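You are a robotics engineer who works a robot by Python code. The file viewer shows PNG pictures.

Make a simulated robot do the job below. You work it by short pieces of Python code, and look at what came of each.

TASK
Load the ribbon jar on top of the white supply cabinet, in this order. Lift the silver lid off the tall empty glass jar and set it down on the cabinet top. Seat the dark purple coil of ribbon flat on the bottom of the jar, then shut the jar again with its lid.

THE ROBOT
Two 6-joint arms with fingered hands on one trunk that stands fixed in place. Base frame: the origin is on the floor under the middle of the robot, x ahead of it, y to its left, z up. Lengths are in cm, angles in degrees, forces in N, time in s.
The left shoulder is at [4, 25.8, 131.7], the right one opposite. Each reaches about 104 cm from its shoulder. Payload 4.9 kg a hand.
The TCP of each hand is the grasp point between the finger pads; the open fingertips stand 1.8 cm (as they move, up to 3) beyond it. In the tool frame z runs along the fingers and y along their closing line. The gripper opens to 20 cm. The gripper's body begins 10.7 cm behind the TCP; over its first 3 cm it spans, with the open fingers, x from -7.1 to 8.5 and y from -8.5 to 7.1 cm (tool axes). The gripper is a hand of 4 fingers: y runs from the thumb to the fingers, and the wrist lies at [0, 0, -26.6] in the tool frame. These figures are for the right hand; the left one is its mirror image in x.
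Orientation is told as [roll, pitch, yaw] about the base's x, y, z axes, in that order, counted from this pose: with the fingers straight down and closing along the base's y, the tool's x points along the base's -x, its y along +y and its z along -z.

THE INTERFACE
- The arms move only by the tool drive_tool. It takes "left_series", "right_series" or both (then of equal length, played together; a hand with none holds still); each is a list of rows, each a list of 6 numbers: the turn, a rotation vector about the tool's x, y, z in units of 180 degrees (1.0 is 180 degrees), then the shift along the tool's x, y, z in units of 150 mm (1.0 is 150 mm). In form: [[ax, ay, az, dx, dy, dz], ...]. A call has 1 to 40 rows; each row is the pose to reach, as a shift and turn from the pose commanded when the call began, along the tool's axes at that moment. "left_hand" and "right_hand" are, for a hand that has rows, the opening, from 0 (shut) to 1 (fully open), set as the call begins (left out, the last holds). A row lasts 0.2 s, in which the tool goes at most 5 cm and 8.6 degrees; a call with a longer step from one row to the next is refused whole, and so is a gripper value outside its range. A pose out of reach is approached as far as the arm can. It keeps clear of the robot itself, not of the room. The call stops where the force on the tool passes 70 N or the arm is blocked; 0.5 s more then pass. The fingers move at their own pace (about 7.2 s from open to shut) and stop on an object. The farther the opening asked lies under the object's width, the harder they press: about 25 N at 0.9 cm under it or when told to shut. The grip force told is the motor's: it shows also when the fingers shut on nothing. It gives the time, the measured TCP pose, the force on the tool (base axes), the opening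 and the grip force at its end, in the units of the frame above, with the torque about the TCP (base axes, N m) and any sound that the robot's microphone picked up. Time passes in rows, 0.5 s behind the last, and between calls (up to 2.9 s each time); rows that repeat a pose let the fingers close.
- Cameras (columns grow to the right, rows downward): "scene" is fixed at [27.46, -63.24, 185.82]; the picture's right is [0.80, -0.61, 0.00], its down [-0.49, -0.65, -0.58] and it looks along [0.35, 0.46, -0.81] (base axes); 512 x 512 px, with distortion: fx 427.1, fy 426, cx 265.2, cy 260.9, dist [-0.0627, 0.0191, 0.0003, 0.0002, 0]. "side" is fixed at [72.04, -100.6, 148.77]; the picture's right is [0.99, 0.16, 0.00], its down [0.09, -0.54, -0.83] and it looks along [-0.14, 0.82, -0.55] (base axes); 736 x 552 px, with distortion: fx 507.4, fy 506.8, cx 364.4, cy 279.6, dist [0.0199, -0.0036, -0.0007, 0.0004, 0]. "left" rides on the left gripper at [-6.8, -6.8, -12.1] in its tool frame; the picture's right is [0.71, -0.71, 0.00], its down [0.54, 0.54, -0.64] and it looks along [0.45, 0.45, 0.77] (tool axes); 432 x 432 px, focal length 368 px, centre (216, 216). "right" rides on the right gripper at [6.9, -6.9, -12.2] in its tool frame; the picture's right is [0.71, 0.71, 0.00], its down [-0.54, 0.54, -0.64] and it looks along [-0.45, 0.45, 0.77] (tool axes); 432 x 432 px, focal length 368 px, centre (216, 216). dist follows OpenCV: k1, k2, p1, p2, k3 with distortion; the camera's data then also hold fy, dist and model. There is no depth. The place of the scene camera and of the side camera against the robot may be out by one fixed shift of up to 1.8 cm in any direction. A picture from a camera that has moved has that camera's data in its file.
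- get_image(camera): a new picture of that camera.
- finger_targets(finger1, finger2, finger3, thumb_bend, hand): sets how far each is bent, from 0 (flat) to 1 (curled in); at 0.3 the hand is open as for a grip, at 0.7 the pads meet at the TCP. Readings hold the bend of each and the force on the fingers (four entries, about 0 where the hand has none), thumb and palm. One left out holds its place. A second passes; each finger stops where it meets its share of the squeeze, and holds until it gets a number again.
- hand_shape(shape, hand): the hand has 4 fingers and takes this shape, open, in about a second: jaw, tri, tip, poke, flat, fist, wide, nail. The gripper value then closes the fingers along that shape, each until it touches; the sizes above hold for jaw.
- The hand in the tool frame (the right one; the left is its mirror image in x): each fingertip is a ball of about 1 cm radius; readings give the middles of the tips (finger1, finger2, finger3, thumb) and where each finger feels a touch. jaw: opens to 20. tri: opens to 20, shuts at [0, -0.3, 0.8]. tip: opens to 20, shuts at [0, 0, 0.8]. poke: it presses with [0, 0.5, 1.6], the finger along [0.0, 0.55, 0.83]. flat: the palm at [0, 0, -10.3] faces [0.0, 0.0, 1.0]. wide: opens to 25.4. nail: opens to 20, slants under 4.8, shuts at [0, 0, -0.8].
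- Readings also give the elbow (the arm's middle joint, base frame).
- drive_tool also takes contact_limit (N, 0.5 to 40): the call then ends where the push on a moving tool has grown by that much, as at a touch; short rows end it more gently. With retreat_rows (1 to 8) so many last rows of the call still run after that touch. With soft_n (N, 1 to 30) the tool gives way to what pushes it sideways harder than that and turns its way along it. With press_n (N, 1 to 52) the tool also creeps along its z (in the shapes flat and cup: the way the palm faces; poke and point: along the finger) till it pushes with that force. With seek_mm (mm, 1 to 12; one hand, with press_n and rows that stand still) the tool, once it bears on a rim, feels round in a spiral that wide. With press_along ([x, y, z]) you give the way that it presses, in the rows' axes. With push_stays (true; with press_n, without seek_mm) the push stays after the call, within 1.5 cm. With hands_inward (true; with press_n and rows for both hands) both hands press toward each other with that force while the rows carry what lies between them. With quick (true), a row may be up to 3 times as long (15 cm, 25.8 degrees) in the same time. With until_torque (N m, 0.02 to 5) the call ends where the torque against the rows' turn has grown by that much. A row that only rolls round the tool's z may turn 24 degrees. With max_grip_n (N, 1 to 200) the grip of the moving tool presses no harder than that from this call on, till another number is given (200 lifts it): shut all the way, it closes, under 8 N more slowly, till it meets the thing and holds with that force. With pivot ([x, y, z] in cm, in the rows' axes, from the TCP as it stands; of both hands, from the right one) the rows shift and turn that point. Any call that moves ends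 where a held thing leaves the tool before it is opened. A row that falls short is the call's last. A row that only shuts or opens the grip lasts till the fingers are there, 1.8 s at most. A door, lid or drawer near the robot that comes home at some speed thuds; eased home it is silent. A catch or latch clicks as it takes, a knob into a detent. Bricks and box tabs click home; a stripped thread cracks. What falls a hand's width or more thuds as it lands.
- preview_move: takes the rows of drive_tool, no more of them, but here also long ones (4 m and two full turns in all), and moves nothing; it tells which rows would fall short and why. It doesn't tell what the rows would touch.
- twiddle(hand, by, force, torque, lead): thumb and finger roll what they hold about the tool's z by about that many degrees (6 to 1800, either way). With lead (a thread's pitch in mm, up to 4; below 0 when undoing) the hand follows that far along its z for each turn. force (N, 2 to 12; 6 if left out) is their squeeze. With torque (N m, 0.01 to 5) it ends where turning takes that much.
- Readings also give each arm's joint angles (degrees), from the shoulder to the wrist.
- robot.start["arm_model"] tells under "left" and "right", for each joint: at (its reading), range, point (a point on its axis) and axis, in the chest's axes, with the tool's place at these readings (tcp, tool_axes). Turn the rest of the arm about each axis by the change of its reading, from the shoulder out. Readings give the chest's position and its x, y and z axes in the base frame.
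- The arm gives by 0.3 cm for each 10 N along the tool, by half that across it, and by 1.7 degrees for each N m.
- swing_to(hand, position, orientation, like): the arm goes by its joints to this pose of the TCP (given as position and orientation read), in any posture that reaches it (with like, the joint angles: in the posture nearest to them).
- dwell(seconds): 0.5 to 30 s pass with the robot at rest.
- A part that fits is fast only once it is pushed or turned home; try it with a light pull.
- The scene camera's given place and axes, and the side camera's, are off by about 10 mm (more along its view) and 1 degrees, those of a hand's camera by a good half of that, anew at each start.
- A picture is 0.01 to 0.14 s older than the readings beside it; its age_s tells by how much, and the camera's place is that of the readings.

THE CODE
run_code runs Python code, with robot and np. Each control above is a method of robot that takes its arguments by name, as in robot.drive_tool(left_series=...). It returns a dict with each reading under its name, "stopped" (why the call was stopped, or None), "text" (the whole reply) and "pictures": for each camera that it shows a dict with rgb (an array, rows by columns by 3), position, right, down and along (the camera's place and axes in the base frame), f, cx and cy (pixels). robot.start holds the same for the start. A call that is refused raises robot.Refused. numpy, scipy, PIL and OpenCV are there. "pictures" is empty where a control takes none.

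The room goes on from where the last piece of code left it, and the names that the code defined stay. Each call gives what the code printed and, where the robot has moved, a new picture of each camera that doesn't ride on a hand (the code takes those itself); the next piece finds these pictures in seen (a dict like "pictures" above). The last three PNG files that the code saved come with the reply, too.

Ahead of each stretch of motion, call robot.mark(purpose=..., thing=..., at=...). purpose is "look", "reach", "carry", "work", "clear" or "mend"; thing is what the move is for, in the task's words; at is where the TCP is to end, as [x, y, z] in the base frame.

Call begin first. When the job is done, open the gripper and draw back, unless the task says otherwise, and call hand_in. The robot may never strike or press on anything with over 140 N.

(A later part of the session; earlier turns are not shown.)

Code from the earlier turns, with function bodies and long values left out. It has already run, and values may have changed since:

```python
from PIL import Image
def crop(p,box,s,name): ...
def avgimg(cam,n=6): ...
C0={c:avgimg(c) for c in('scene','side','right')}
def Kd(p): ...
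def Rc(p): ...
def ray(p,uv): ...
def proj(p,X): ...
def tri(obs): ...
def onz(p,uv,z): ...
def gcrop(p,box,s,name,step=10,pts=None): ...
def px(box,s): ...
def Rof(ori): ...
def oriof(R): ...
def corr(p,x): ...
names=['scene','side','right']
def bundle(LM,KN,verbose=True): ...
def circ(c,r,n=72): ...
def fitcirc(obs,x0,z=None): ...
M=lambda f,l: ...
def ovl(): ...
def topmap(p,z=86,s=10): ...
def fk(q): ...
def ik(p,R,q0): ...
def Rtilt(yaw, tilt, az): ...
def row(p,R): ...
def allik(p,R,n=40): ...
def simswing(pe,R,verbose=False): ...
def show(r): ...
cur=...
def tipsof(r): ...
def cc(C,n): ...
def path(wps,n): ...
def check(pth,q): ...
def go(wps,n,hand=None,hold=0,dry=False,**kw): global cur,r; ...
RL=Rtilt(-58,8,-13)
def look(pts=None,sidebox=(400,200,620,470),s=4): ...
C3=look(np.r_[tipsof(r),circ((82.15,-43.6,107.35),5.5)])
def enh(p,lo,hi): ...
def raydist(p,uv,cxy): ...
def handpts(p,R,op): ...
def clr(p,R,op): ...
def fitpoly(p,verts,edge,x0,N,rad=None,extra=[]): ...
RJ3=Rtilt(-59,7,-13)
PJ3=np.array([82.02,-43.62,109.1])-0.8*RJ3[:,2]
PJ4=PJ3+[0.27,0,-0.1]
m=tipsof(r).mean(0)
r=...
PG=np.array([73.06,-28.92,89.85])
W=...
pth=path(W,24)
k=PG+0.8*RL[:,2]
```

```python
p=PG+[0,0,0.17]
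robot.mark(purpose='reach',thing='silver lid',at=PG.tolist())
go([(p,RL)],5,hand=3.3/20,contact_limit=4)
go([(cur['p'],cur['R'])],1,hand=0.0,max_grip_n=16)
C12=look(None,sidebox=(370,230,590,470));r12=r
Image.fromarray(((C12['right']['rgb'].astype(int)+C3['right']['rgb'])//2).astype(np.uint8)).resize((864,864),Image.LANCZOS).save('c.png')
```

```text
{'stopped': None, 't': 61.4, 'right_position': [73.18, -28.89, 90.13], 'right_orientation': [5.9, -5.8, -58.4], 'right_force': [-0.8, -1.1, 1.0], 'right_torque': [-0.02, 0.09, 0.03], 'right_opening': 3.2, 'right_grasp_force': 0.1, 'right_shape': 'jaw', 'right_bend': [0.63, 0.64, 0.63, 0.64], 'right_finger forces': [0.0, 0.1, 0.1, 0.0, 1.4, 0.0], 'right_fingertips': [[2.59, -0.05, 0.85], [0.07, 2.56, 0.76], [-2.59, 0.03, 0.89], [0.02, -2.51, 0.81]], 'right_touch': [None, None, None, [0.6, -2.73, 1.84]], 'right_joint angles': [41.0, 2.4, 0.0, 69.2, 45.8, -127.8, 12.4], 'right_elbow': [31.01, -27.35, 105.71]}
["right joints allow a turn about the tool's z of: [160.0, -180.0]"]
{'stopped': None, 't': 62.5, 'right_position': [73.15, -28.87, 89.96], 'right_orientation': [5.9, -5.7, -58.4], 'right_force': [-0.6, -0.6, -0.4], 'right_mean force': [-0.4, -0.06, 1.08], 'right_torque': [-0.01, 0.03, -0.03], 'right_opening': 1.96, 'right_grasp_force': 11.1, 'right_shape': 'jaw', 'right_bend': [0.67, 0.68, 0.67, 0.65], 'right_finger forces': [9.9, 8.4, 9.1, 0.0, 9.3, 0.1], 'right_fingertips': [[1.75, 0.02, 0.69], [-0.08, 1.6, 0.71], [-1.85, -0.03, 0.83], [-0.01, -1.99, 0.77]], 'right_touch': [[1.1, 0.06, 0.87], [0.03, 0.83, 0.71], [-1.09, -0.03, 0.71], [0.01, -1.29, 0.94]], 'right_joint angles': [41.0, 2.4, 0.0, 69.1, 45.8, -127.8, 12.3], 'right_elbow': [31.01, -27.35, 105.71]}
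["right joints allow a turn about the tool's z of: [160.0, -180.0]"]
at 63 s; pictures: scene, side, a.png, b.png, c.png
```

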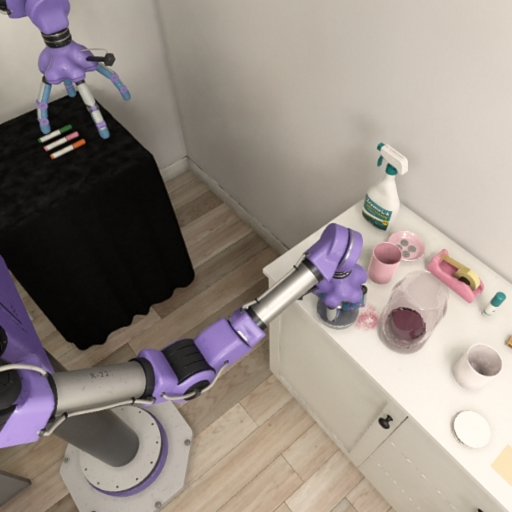

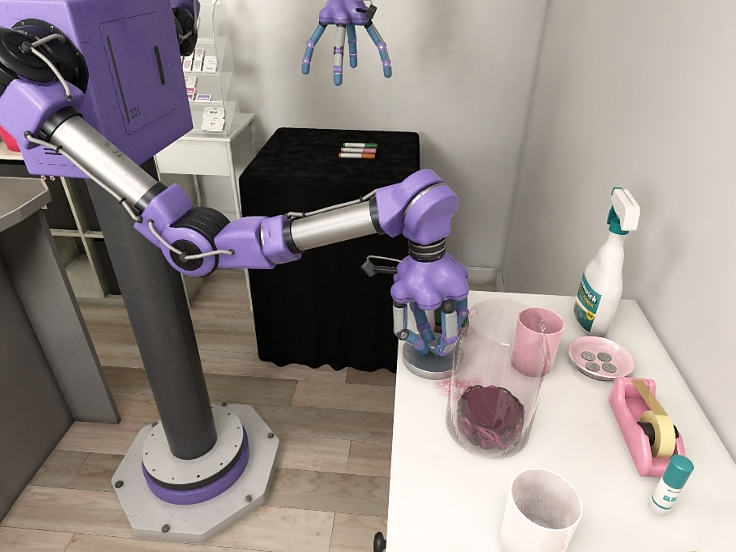

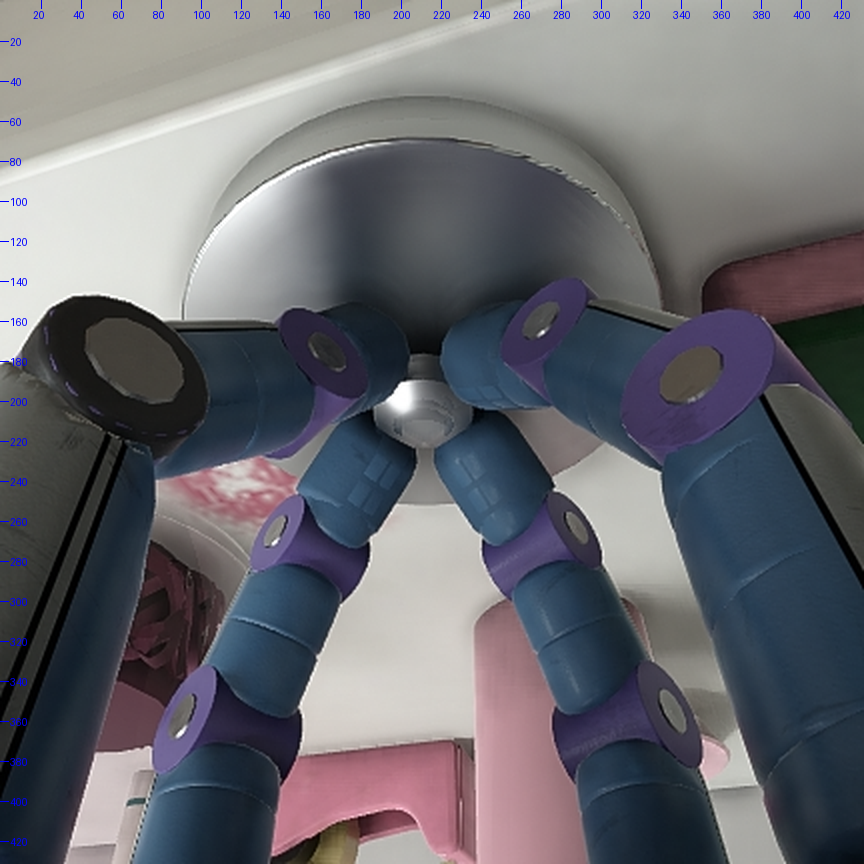

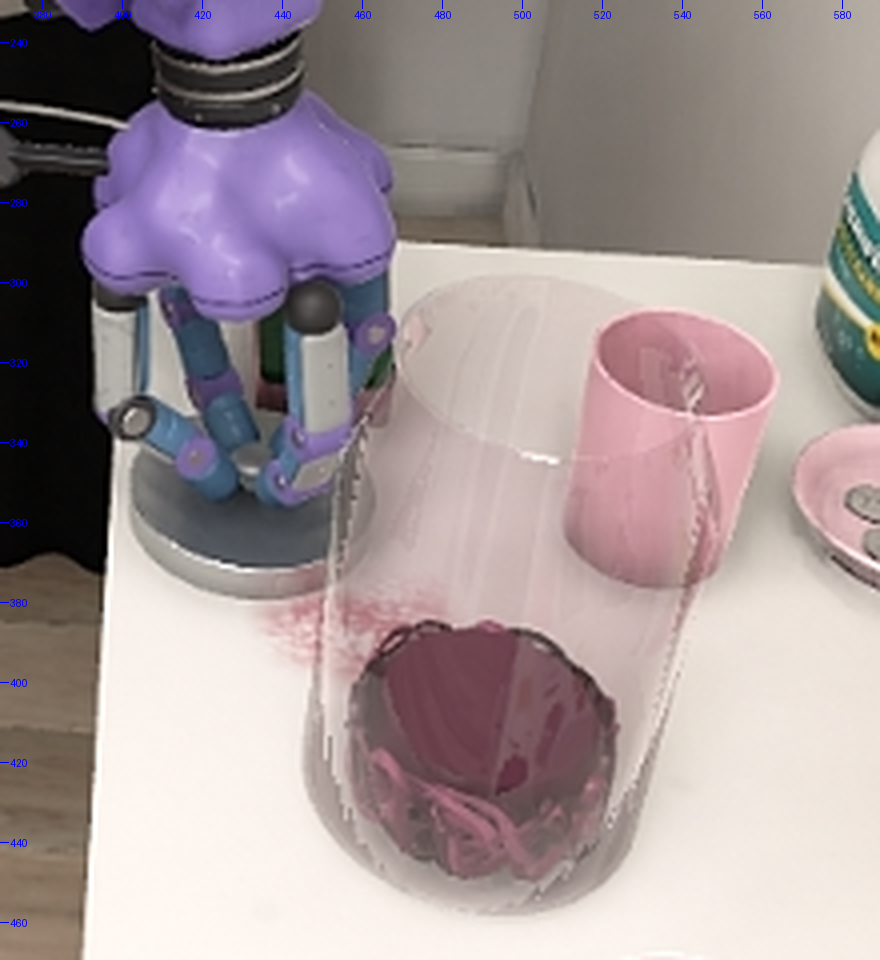

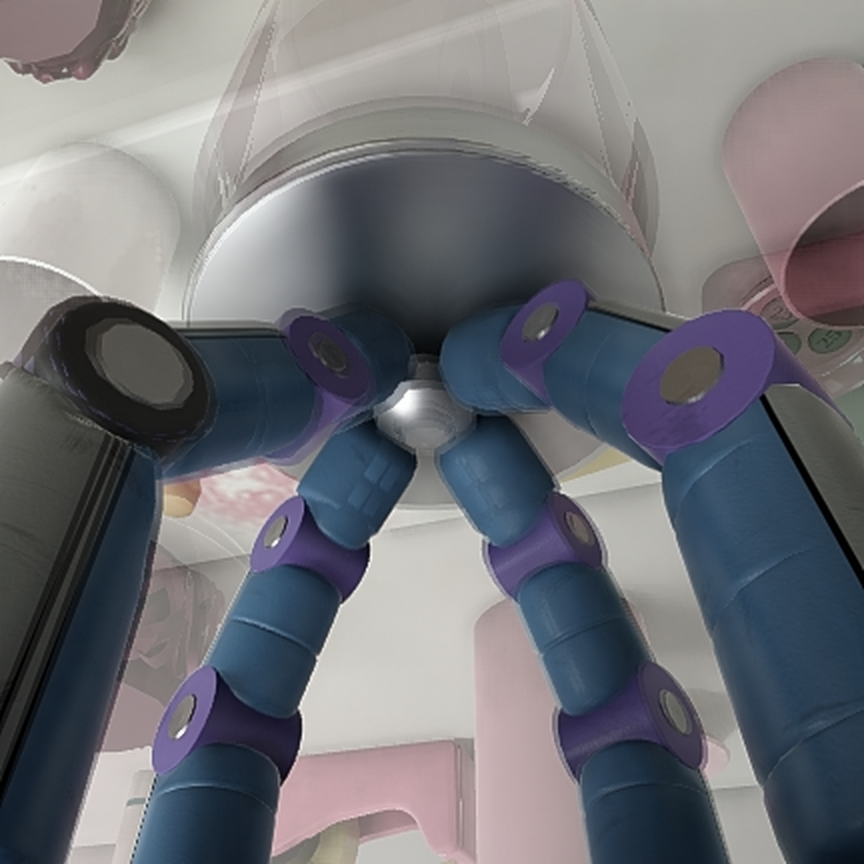

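```python
PT=np.array([82.14,-43.47,109.7])
W=[([73.4,-28.8,93.2],RL),([77.5,-27.8,100],RL),([81.5,-27.8,109.3],RL),([82,-35,113.5],RL),(PT+[0,1.5,3.4],RL),(PT+[0,0,2.5],RL)]
check(path(W,24),r['right_joint angles'])
robot.mark(purpose='carry',thing='silver lid',at=PT.tolist())
go(W,24)
dz=r['right_position'][2]-109.7
C13=look(np.r_[circ((82.12,-43.6,107.35+dz),5.5),circ((82.1,-43.6,107.23),5.06)],sidebox=(440,250,580,390),s=7);r13=r
```

```text
ik err 0.0 min [  41.2    1.     0.    24.9   44.4 -136.    -1.7] max [  82.    13.     0.    70.    50.8 -123.    17.8]
{'stopped': None, 't': 67.6, 'right_position': [82.08, -43.36, 112.13], 'right_orientation': [5.9, -5.7, -58.4], 'right_force': [-0.4, 0.5, -1.0], 'right_torque': [0.0, 0.02, -0.01], 'right_opening': 1.95, 'right_grasp_force': 15.9, 'right_shape': 'jaw', 'right_bend': [0.67, 0.67, 0.67, 0.66], 'right_finger forces': [13.8, 14.8, 13.2, 0.0, 13.4, 0.0], 'right_fingertips': [[1.84, 0.13, 0.78], [-0.1, 1.74, 0.74], [-1.79, 0.1, 0.78], [-0.01, -1.89, 0.72]], 'right_touch': [[1.08, 0.16, 0.84], [-0.08, 1.08, 0.71], [-1.11, 0.08, 0.68], [0.05, -1.16, 0.78]], 'right_joint angles': [81.0, 13.0, 0.0, 27.0, 45.6, -124.4, -0.6], 'right_elbow': [40.28, -34.04, 129.0]}
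["right joints allow a turn about the tool's z of: [170.0, -170.0]"]
at 68 s; pictures: scene, side, a.png, b.png
```

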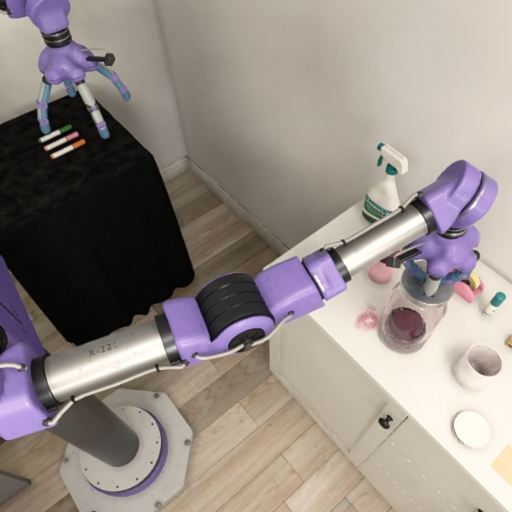

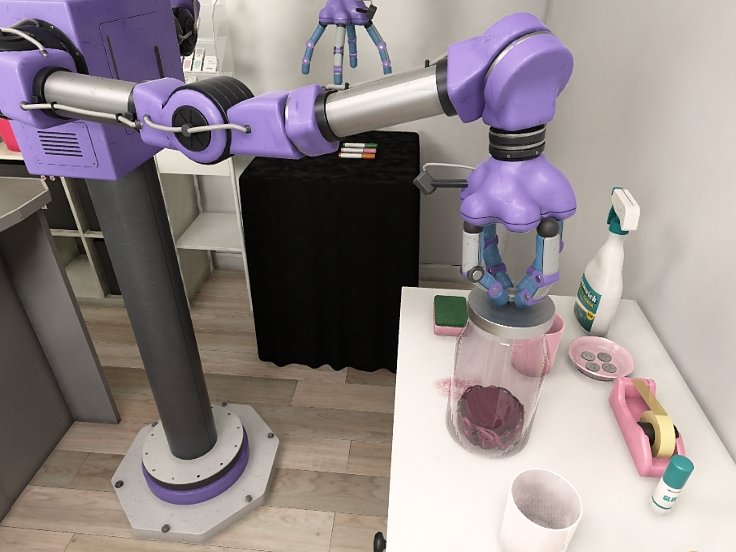

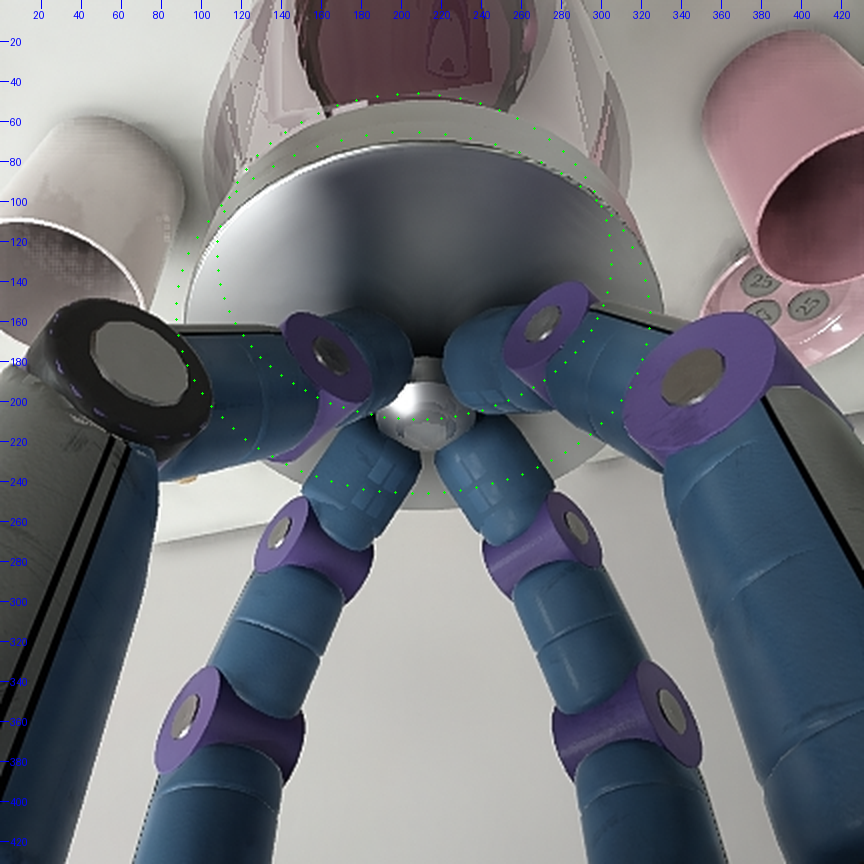

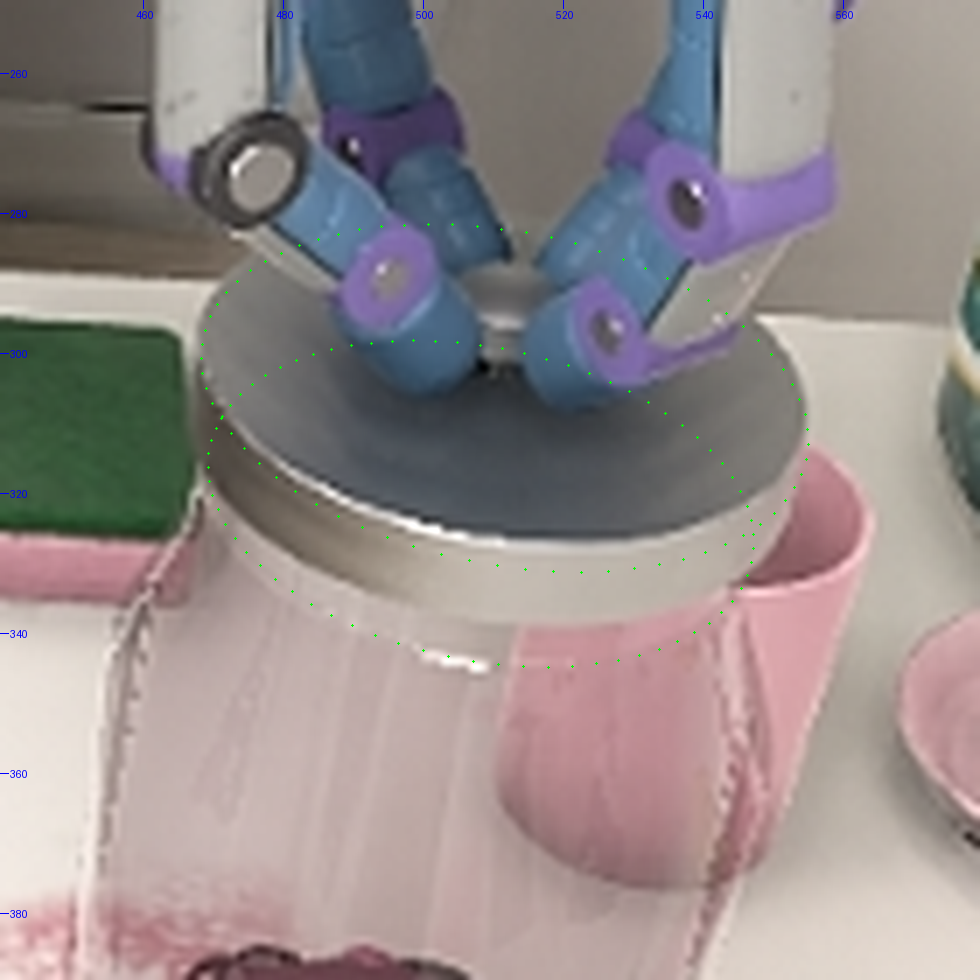

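```python
PT2=PT+[-.07,-.2,0]
robot.mark(purpose='carry',thing='silver lid',at=PT2.tolist())
go([(PT2+[0,0,1.9],RL),(PT2+[0,0,-0.4],RL)],12,contact_limit=3)
C14=look(np.r_[circ((82.14,-43.58,107.38),5.5),circ((82.1,-43.65,105.7),5.47)],sidebox=(440,250,580,390),s=7);r14=r
```

```text
{'stopped': "stopped in row 12 (right hand): the force on the tool changed by as much as was asked; the commanded pose now lies on the row's line, as far along as the tool got", 't': 70.7, 'right_position': [82.13, -43.63, 109.67], 'right_orientation': [5.9, -5.7, -58.4], 'right_force': [0.6, -0.9, -0.5], 'right_torque': [-0.02, 0.05, -0.04], 'right_opening': 1.97, 'right_grasp_force': 15.7, 'right_shape': 'jaw', 'right_bend': [0.67, 0.67, 0.67, 0.65], 'right_finger forces': [14.7, 15.1, 13.6, 0.1, 13.5, 0.0], 'right_fingertips': [[1.7, 0.13, 0.68], [-0.1, 1.74, 0.74], [-1.79, 0.1, 0.78], [-0.05, -1.75, 0.72]], 'right_touch': [[1.08, 0.01, 0.76], [-0.11, 1.01, 0.67], [-1.13, 0.11, 0.62], [-0.01, -1.19, 0.74]], 'right_joint angles': [78.2, 13.3, 0.0, 28.3, 45.0, -122.2, -2.0], 'right_elbow': [40.03, -34.36, 127.51]}
["right joints allow a turn about the tool's z of: [170.0, -170.0]", "stopped in row 12 (right hand): the force on the tool changed by as much as was asked; the commanded pose now lies on the row's line, as far along as the tool got"]
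at 71 s; pictures: scene, side, a.png, b.png
```

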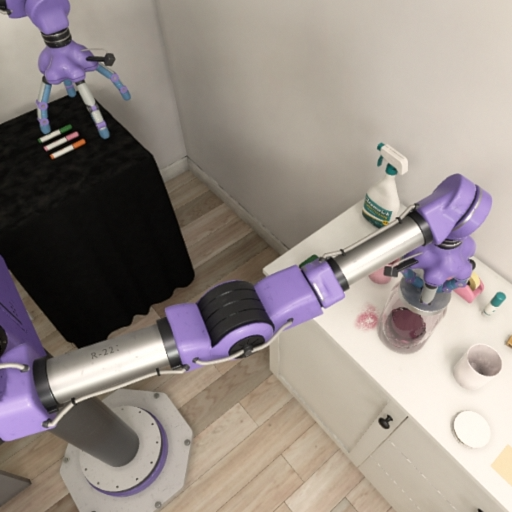

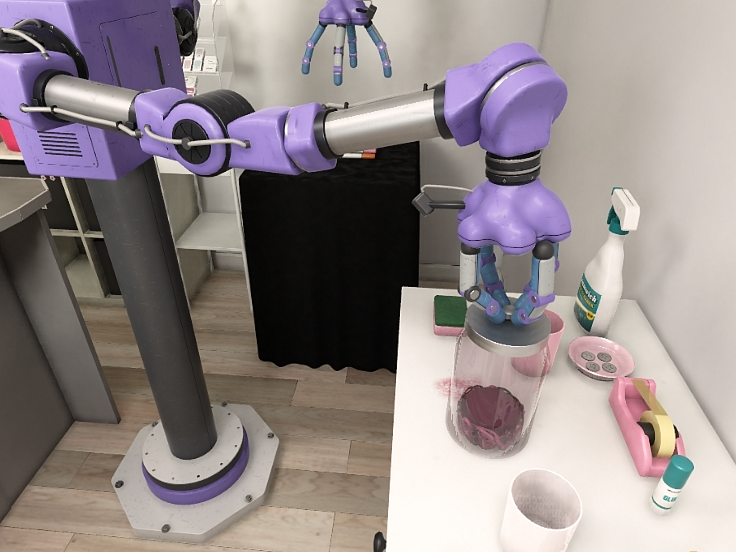

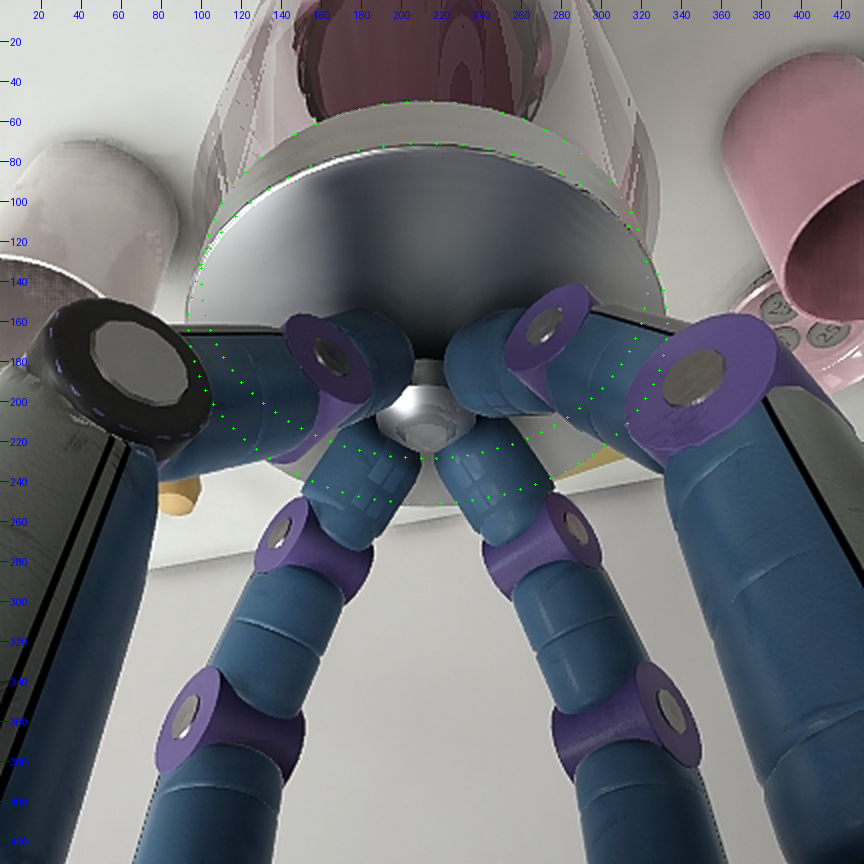

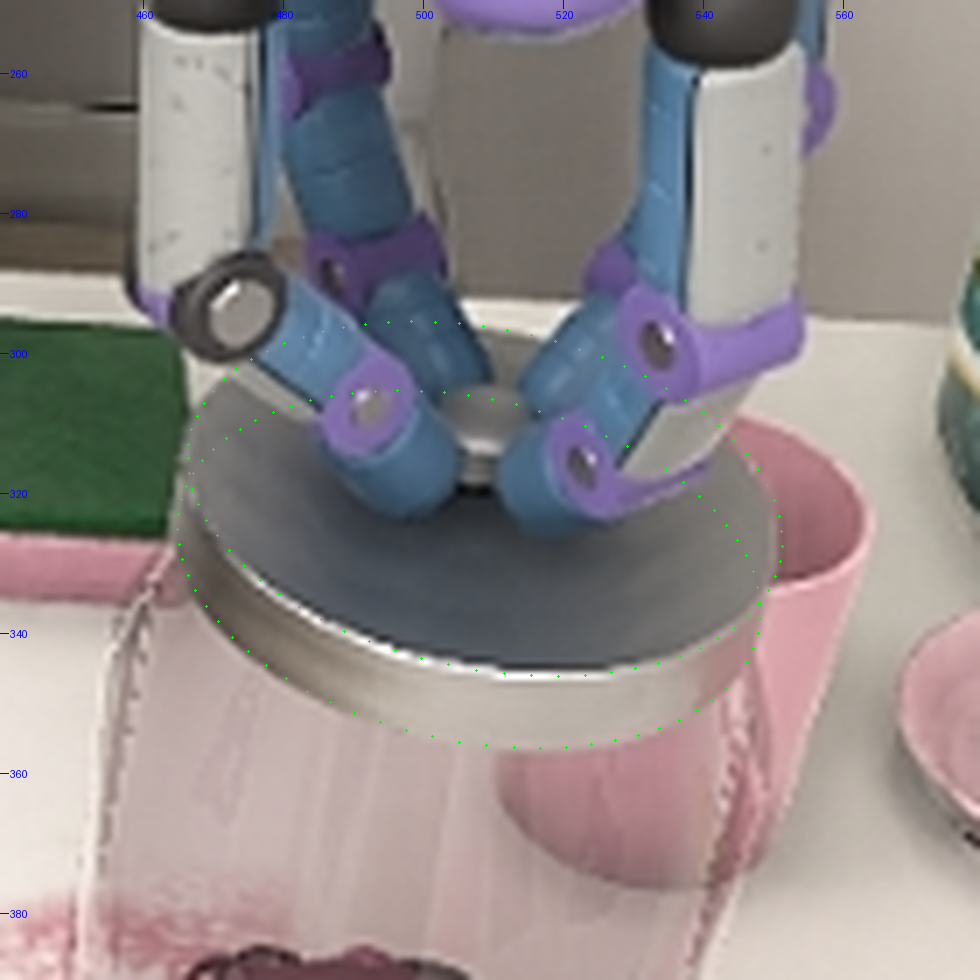

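```python
robot.mark(purpose='work',thing='silver lid',at=r['right_position'])
dn=(cur['R'].T@np.array([0,0,-1.])).tolist()
r=robot.drive_tool(right_series=[[0]*6]*4,press_n=10,press_along=dn);show(r)
```

```text
{'stopped': None, 't': 72.0, 'right_position': [82.13, -43.63, 109.62], 'right_orientation': [6.1, -5.9, -58.4], 'right_force': [-1.5, 0.0, 9.6], 'right_mean force': [-1.09, -0.21, 7.49], 'right_torque': [0.05, 0.03, 0.04], 'right_opening': 2.05, 'right_grasp_force': 16.3, 'right_shape': 'jaw', 'right_bend': [0.67, 0.67, 0.67, 0.65], 'right_finger forces': [18.2, 15.6, 15.0, 0.0, 15.4, 0.1], 'right_fingertips': [[1.7, 0.13, 0.68], [-0.1, 1.74, 0.74], [-1.79, 0.1, 0.78], [-0.02, -1.91, 0.68]], 'right_touch': [[1.11, 0.09, 0.89], [-0.07, 1.03, 0.71], [-1.17, 0.13, 0.75], [-0.01, -1.25, 0.82]], 'right_joint angles': [78.0, 13.3, 0.0, 28.7, 45.0, -122.1, -2.0], 'right_elbow': [40.06, -34.31, 127.22]}
["right joints allow a turn about the tool's z of: [170.0, -170.0]"]
at 72 s; pictures: scene, side
```

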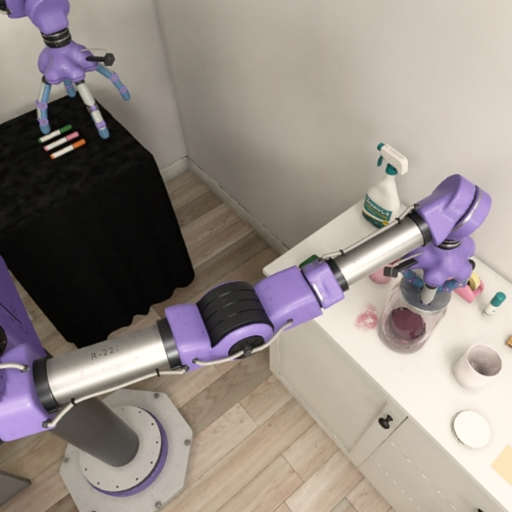

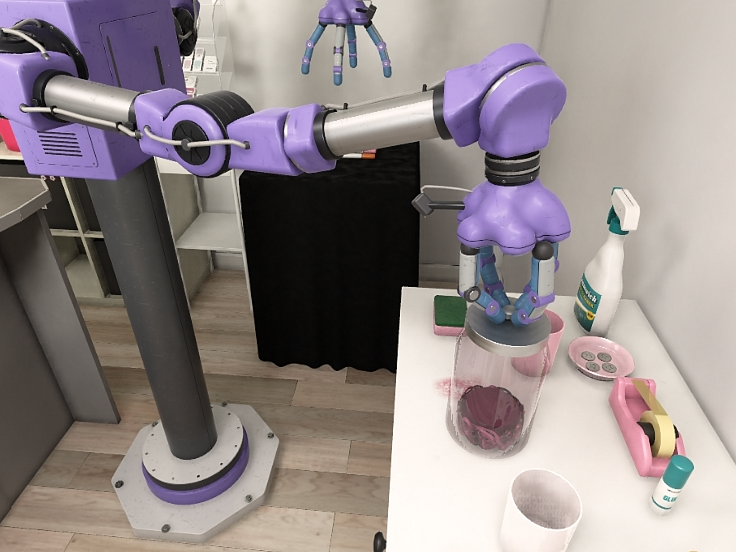

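```python
PE=np.array([73,-43,125.]);RE=Rtilt(-58,40,-13)
robot.mark(purpose='clear',thing='silver lid',at=PE.tolist())
go([(cur['p']+[0,0,.35],cur['R'])],2,hand=3.4/20)
W=[(cur['p']+[0,0,3.5],Rtilt(-58,9,-13)),([80,-43.4,120],Rtilt(-58,19,-13)),(PE,RE)]
pth=path(W,20);check(pth,r['right_joint angles'])
go(W,20,hand=0.75)
CF={c:avgimg(c,6) for c in names}
A=np.hstack([np.array(gcrop(C0['side'],(430,280,580,470),4,None)),np.array(gcrop(CF['side'],(430,280,580,470),4,None))]);Image.fromarray(A).save('a.png')
d=np.abs(CF['side']['rgb'].astype(int)-C0['side']['rgb']).max(2);Image.fromarray(np.clip(d*4,0,255).astype(np.uint8)).crop((360,170,736,552)).resize((940,955)).save('b.png')
gcrop(CF['right'],(0,0,432,432),2,'c.png',40)
```

```text
{'stopped': None, 't': 73.0, 'right_position': [82.16, -43.59, 109.67], 'right_orientation': [6.0, -5.9, -58.4], 'right_force': [0.6, -0.3, 5.5], 'right_torque': [0.0, 0.05, -0.04], 'right_opening': 3.89, 'right_grasp_force': 1.7, 'right_shape': 'jaw', 'right_bend': [0.64, 0.63, 0.64, 0.62], 'right_finger forces': [1.2, 0.0, 0.0, 0.1, 4.4, 0.0], 'right_fingertips': [[2.6, 0.02, 0.7], [0.0, 2.71, 0.83], [-2.7, -0.01, 0.75], [-0.02, -2.7, 0.56]], 'right_touch': [[2.4, -0.51, 1.8], None, None, [0.51, -2.78, 1.78]], 'right_joint angles': [78.2, 13.3, 0.0, 28.4, 44.9, -122.1, -2.0], 'right_elbow': [40.27, -34.46, 127.65]}
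["right joints allow a turn about the tool's z of: [170.0, -170.0]"]
ik err 0.0 min [  51.7   13.2    0.    27.3   44.7 -144.7   -2. ] max [  80.9   22.2    0.    97.7   69.4 -122.2   20.3]
{'stopped': None, 't': 77.3, 'right_position': [72.85, -42.86, 124.21], 'right_orientation': [30.6, -27.1, -65.3], 'right_force': [-0.1, 0.3, 0.7], 'right_torque': [0.01, 0.01, -0.02], 'right_opening': 15.06, 'right_grasp_force': 0.1, 'right_shape': 'jaw', 'right_bend': [0.4, 0.4, 0.4, 0.4], 'right_finger forces': [0.0, 0.1, 0.0, 0.0, 0.0, 0.1], 'right_fingertips': [[8.45, 0.03, 0.81], [0.03, 8.45, 0.81], [-8.37, -0.02, 0.79], [0.08, -8.46, 0.86]], 'right_joint angles': [50.7, 22.4, 0.0, 98.3, 69.0, -140.7, 19.7], 'right_elbow': [32.67, -39.91, 112.26]}
["right joints allow a turn about the tool's z of: [150.0, -190.0]"]
at 77 s; pictures: scene, side, a.png, b.png, c.png
```

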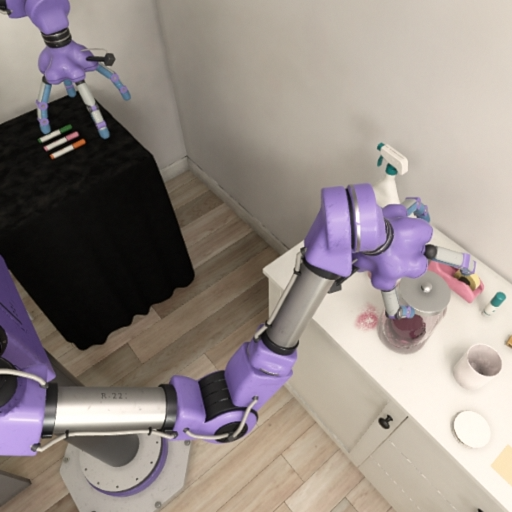

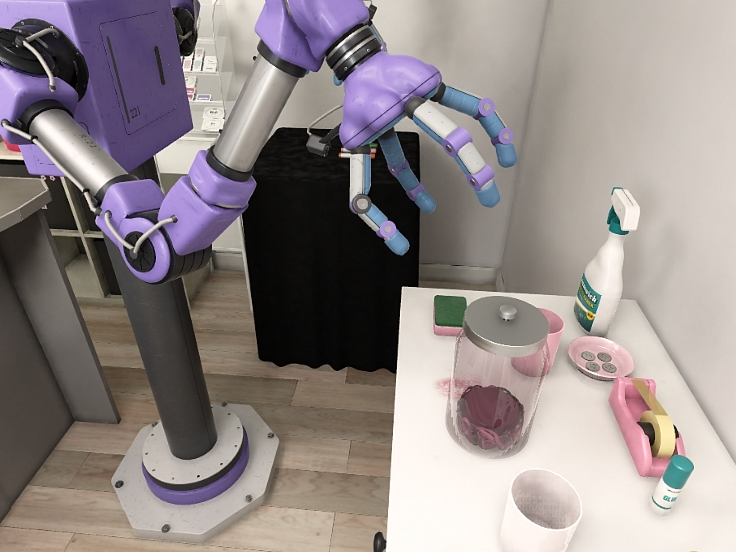

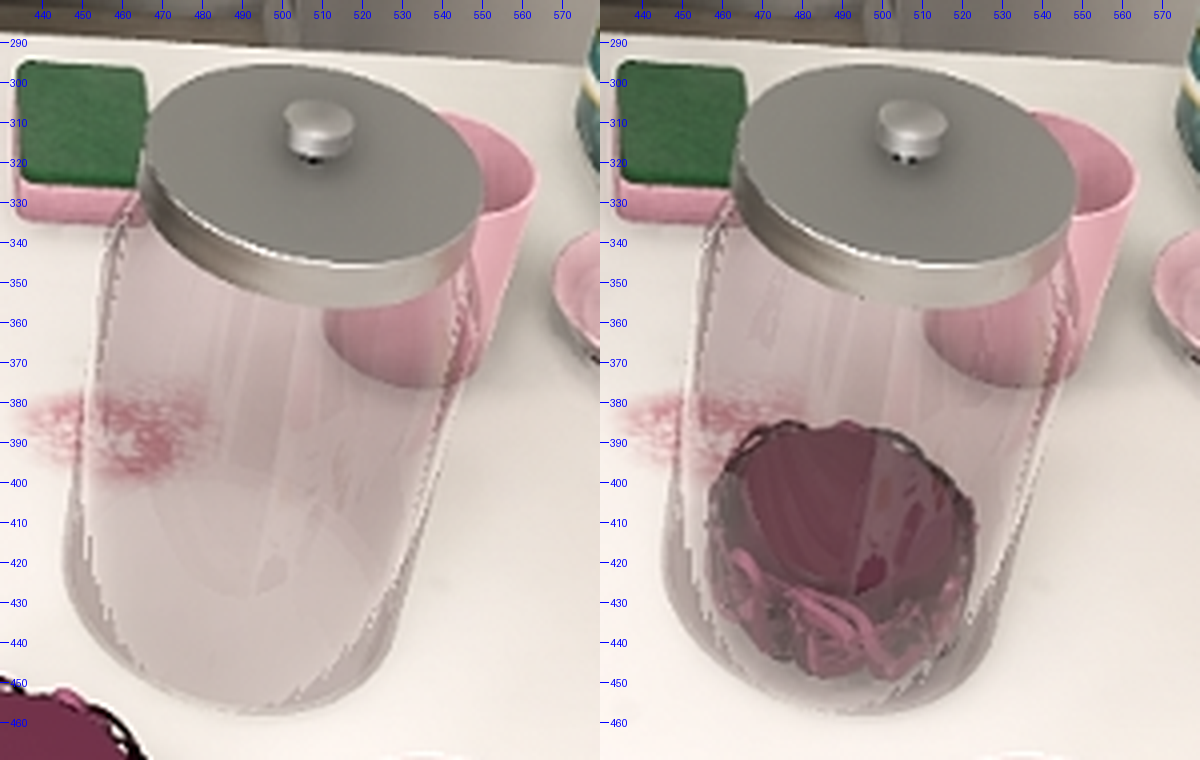

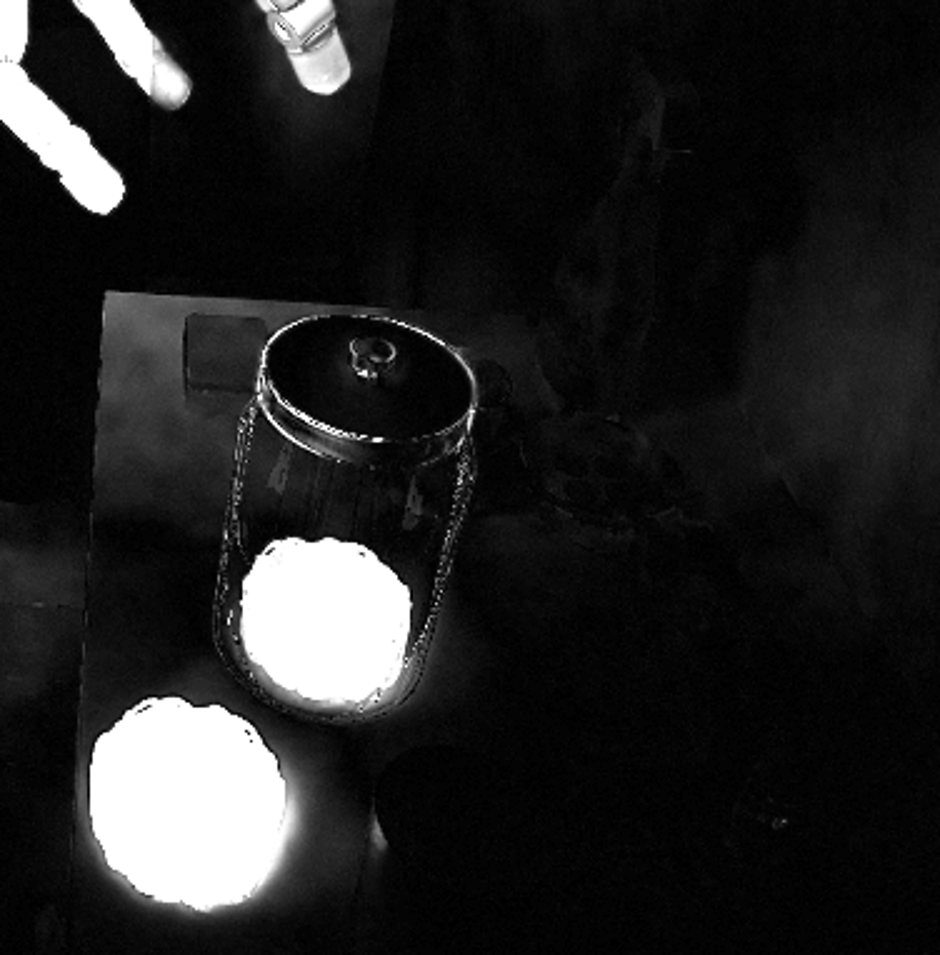

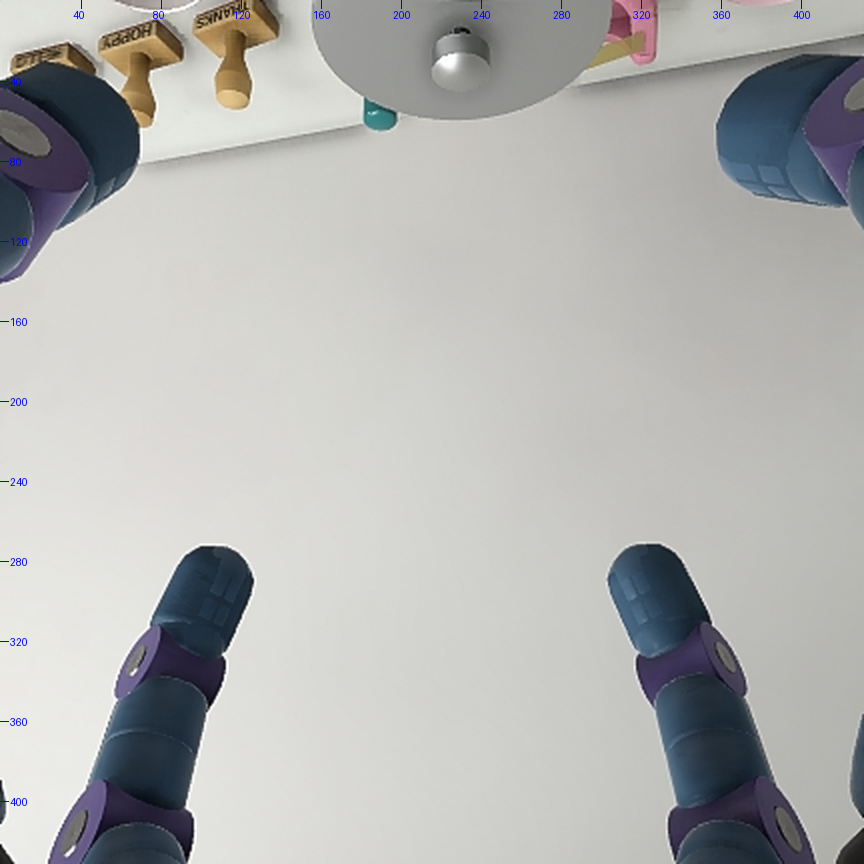

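Request:
hand_in()

```text
Handed in.
```

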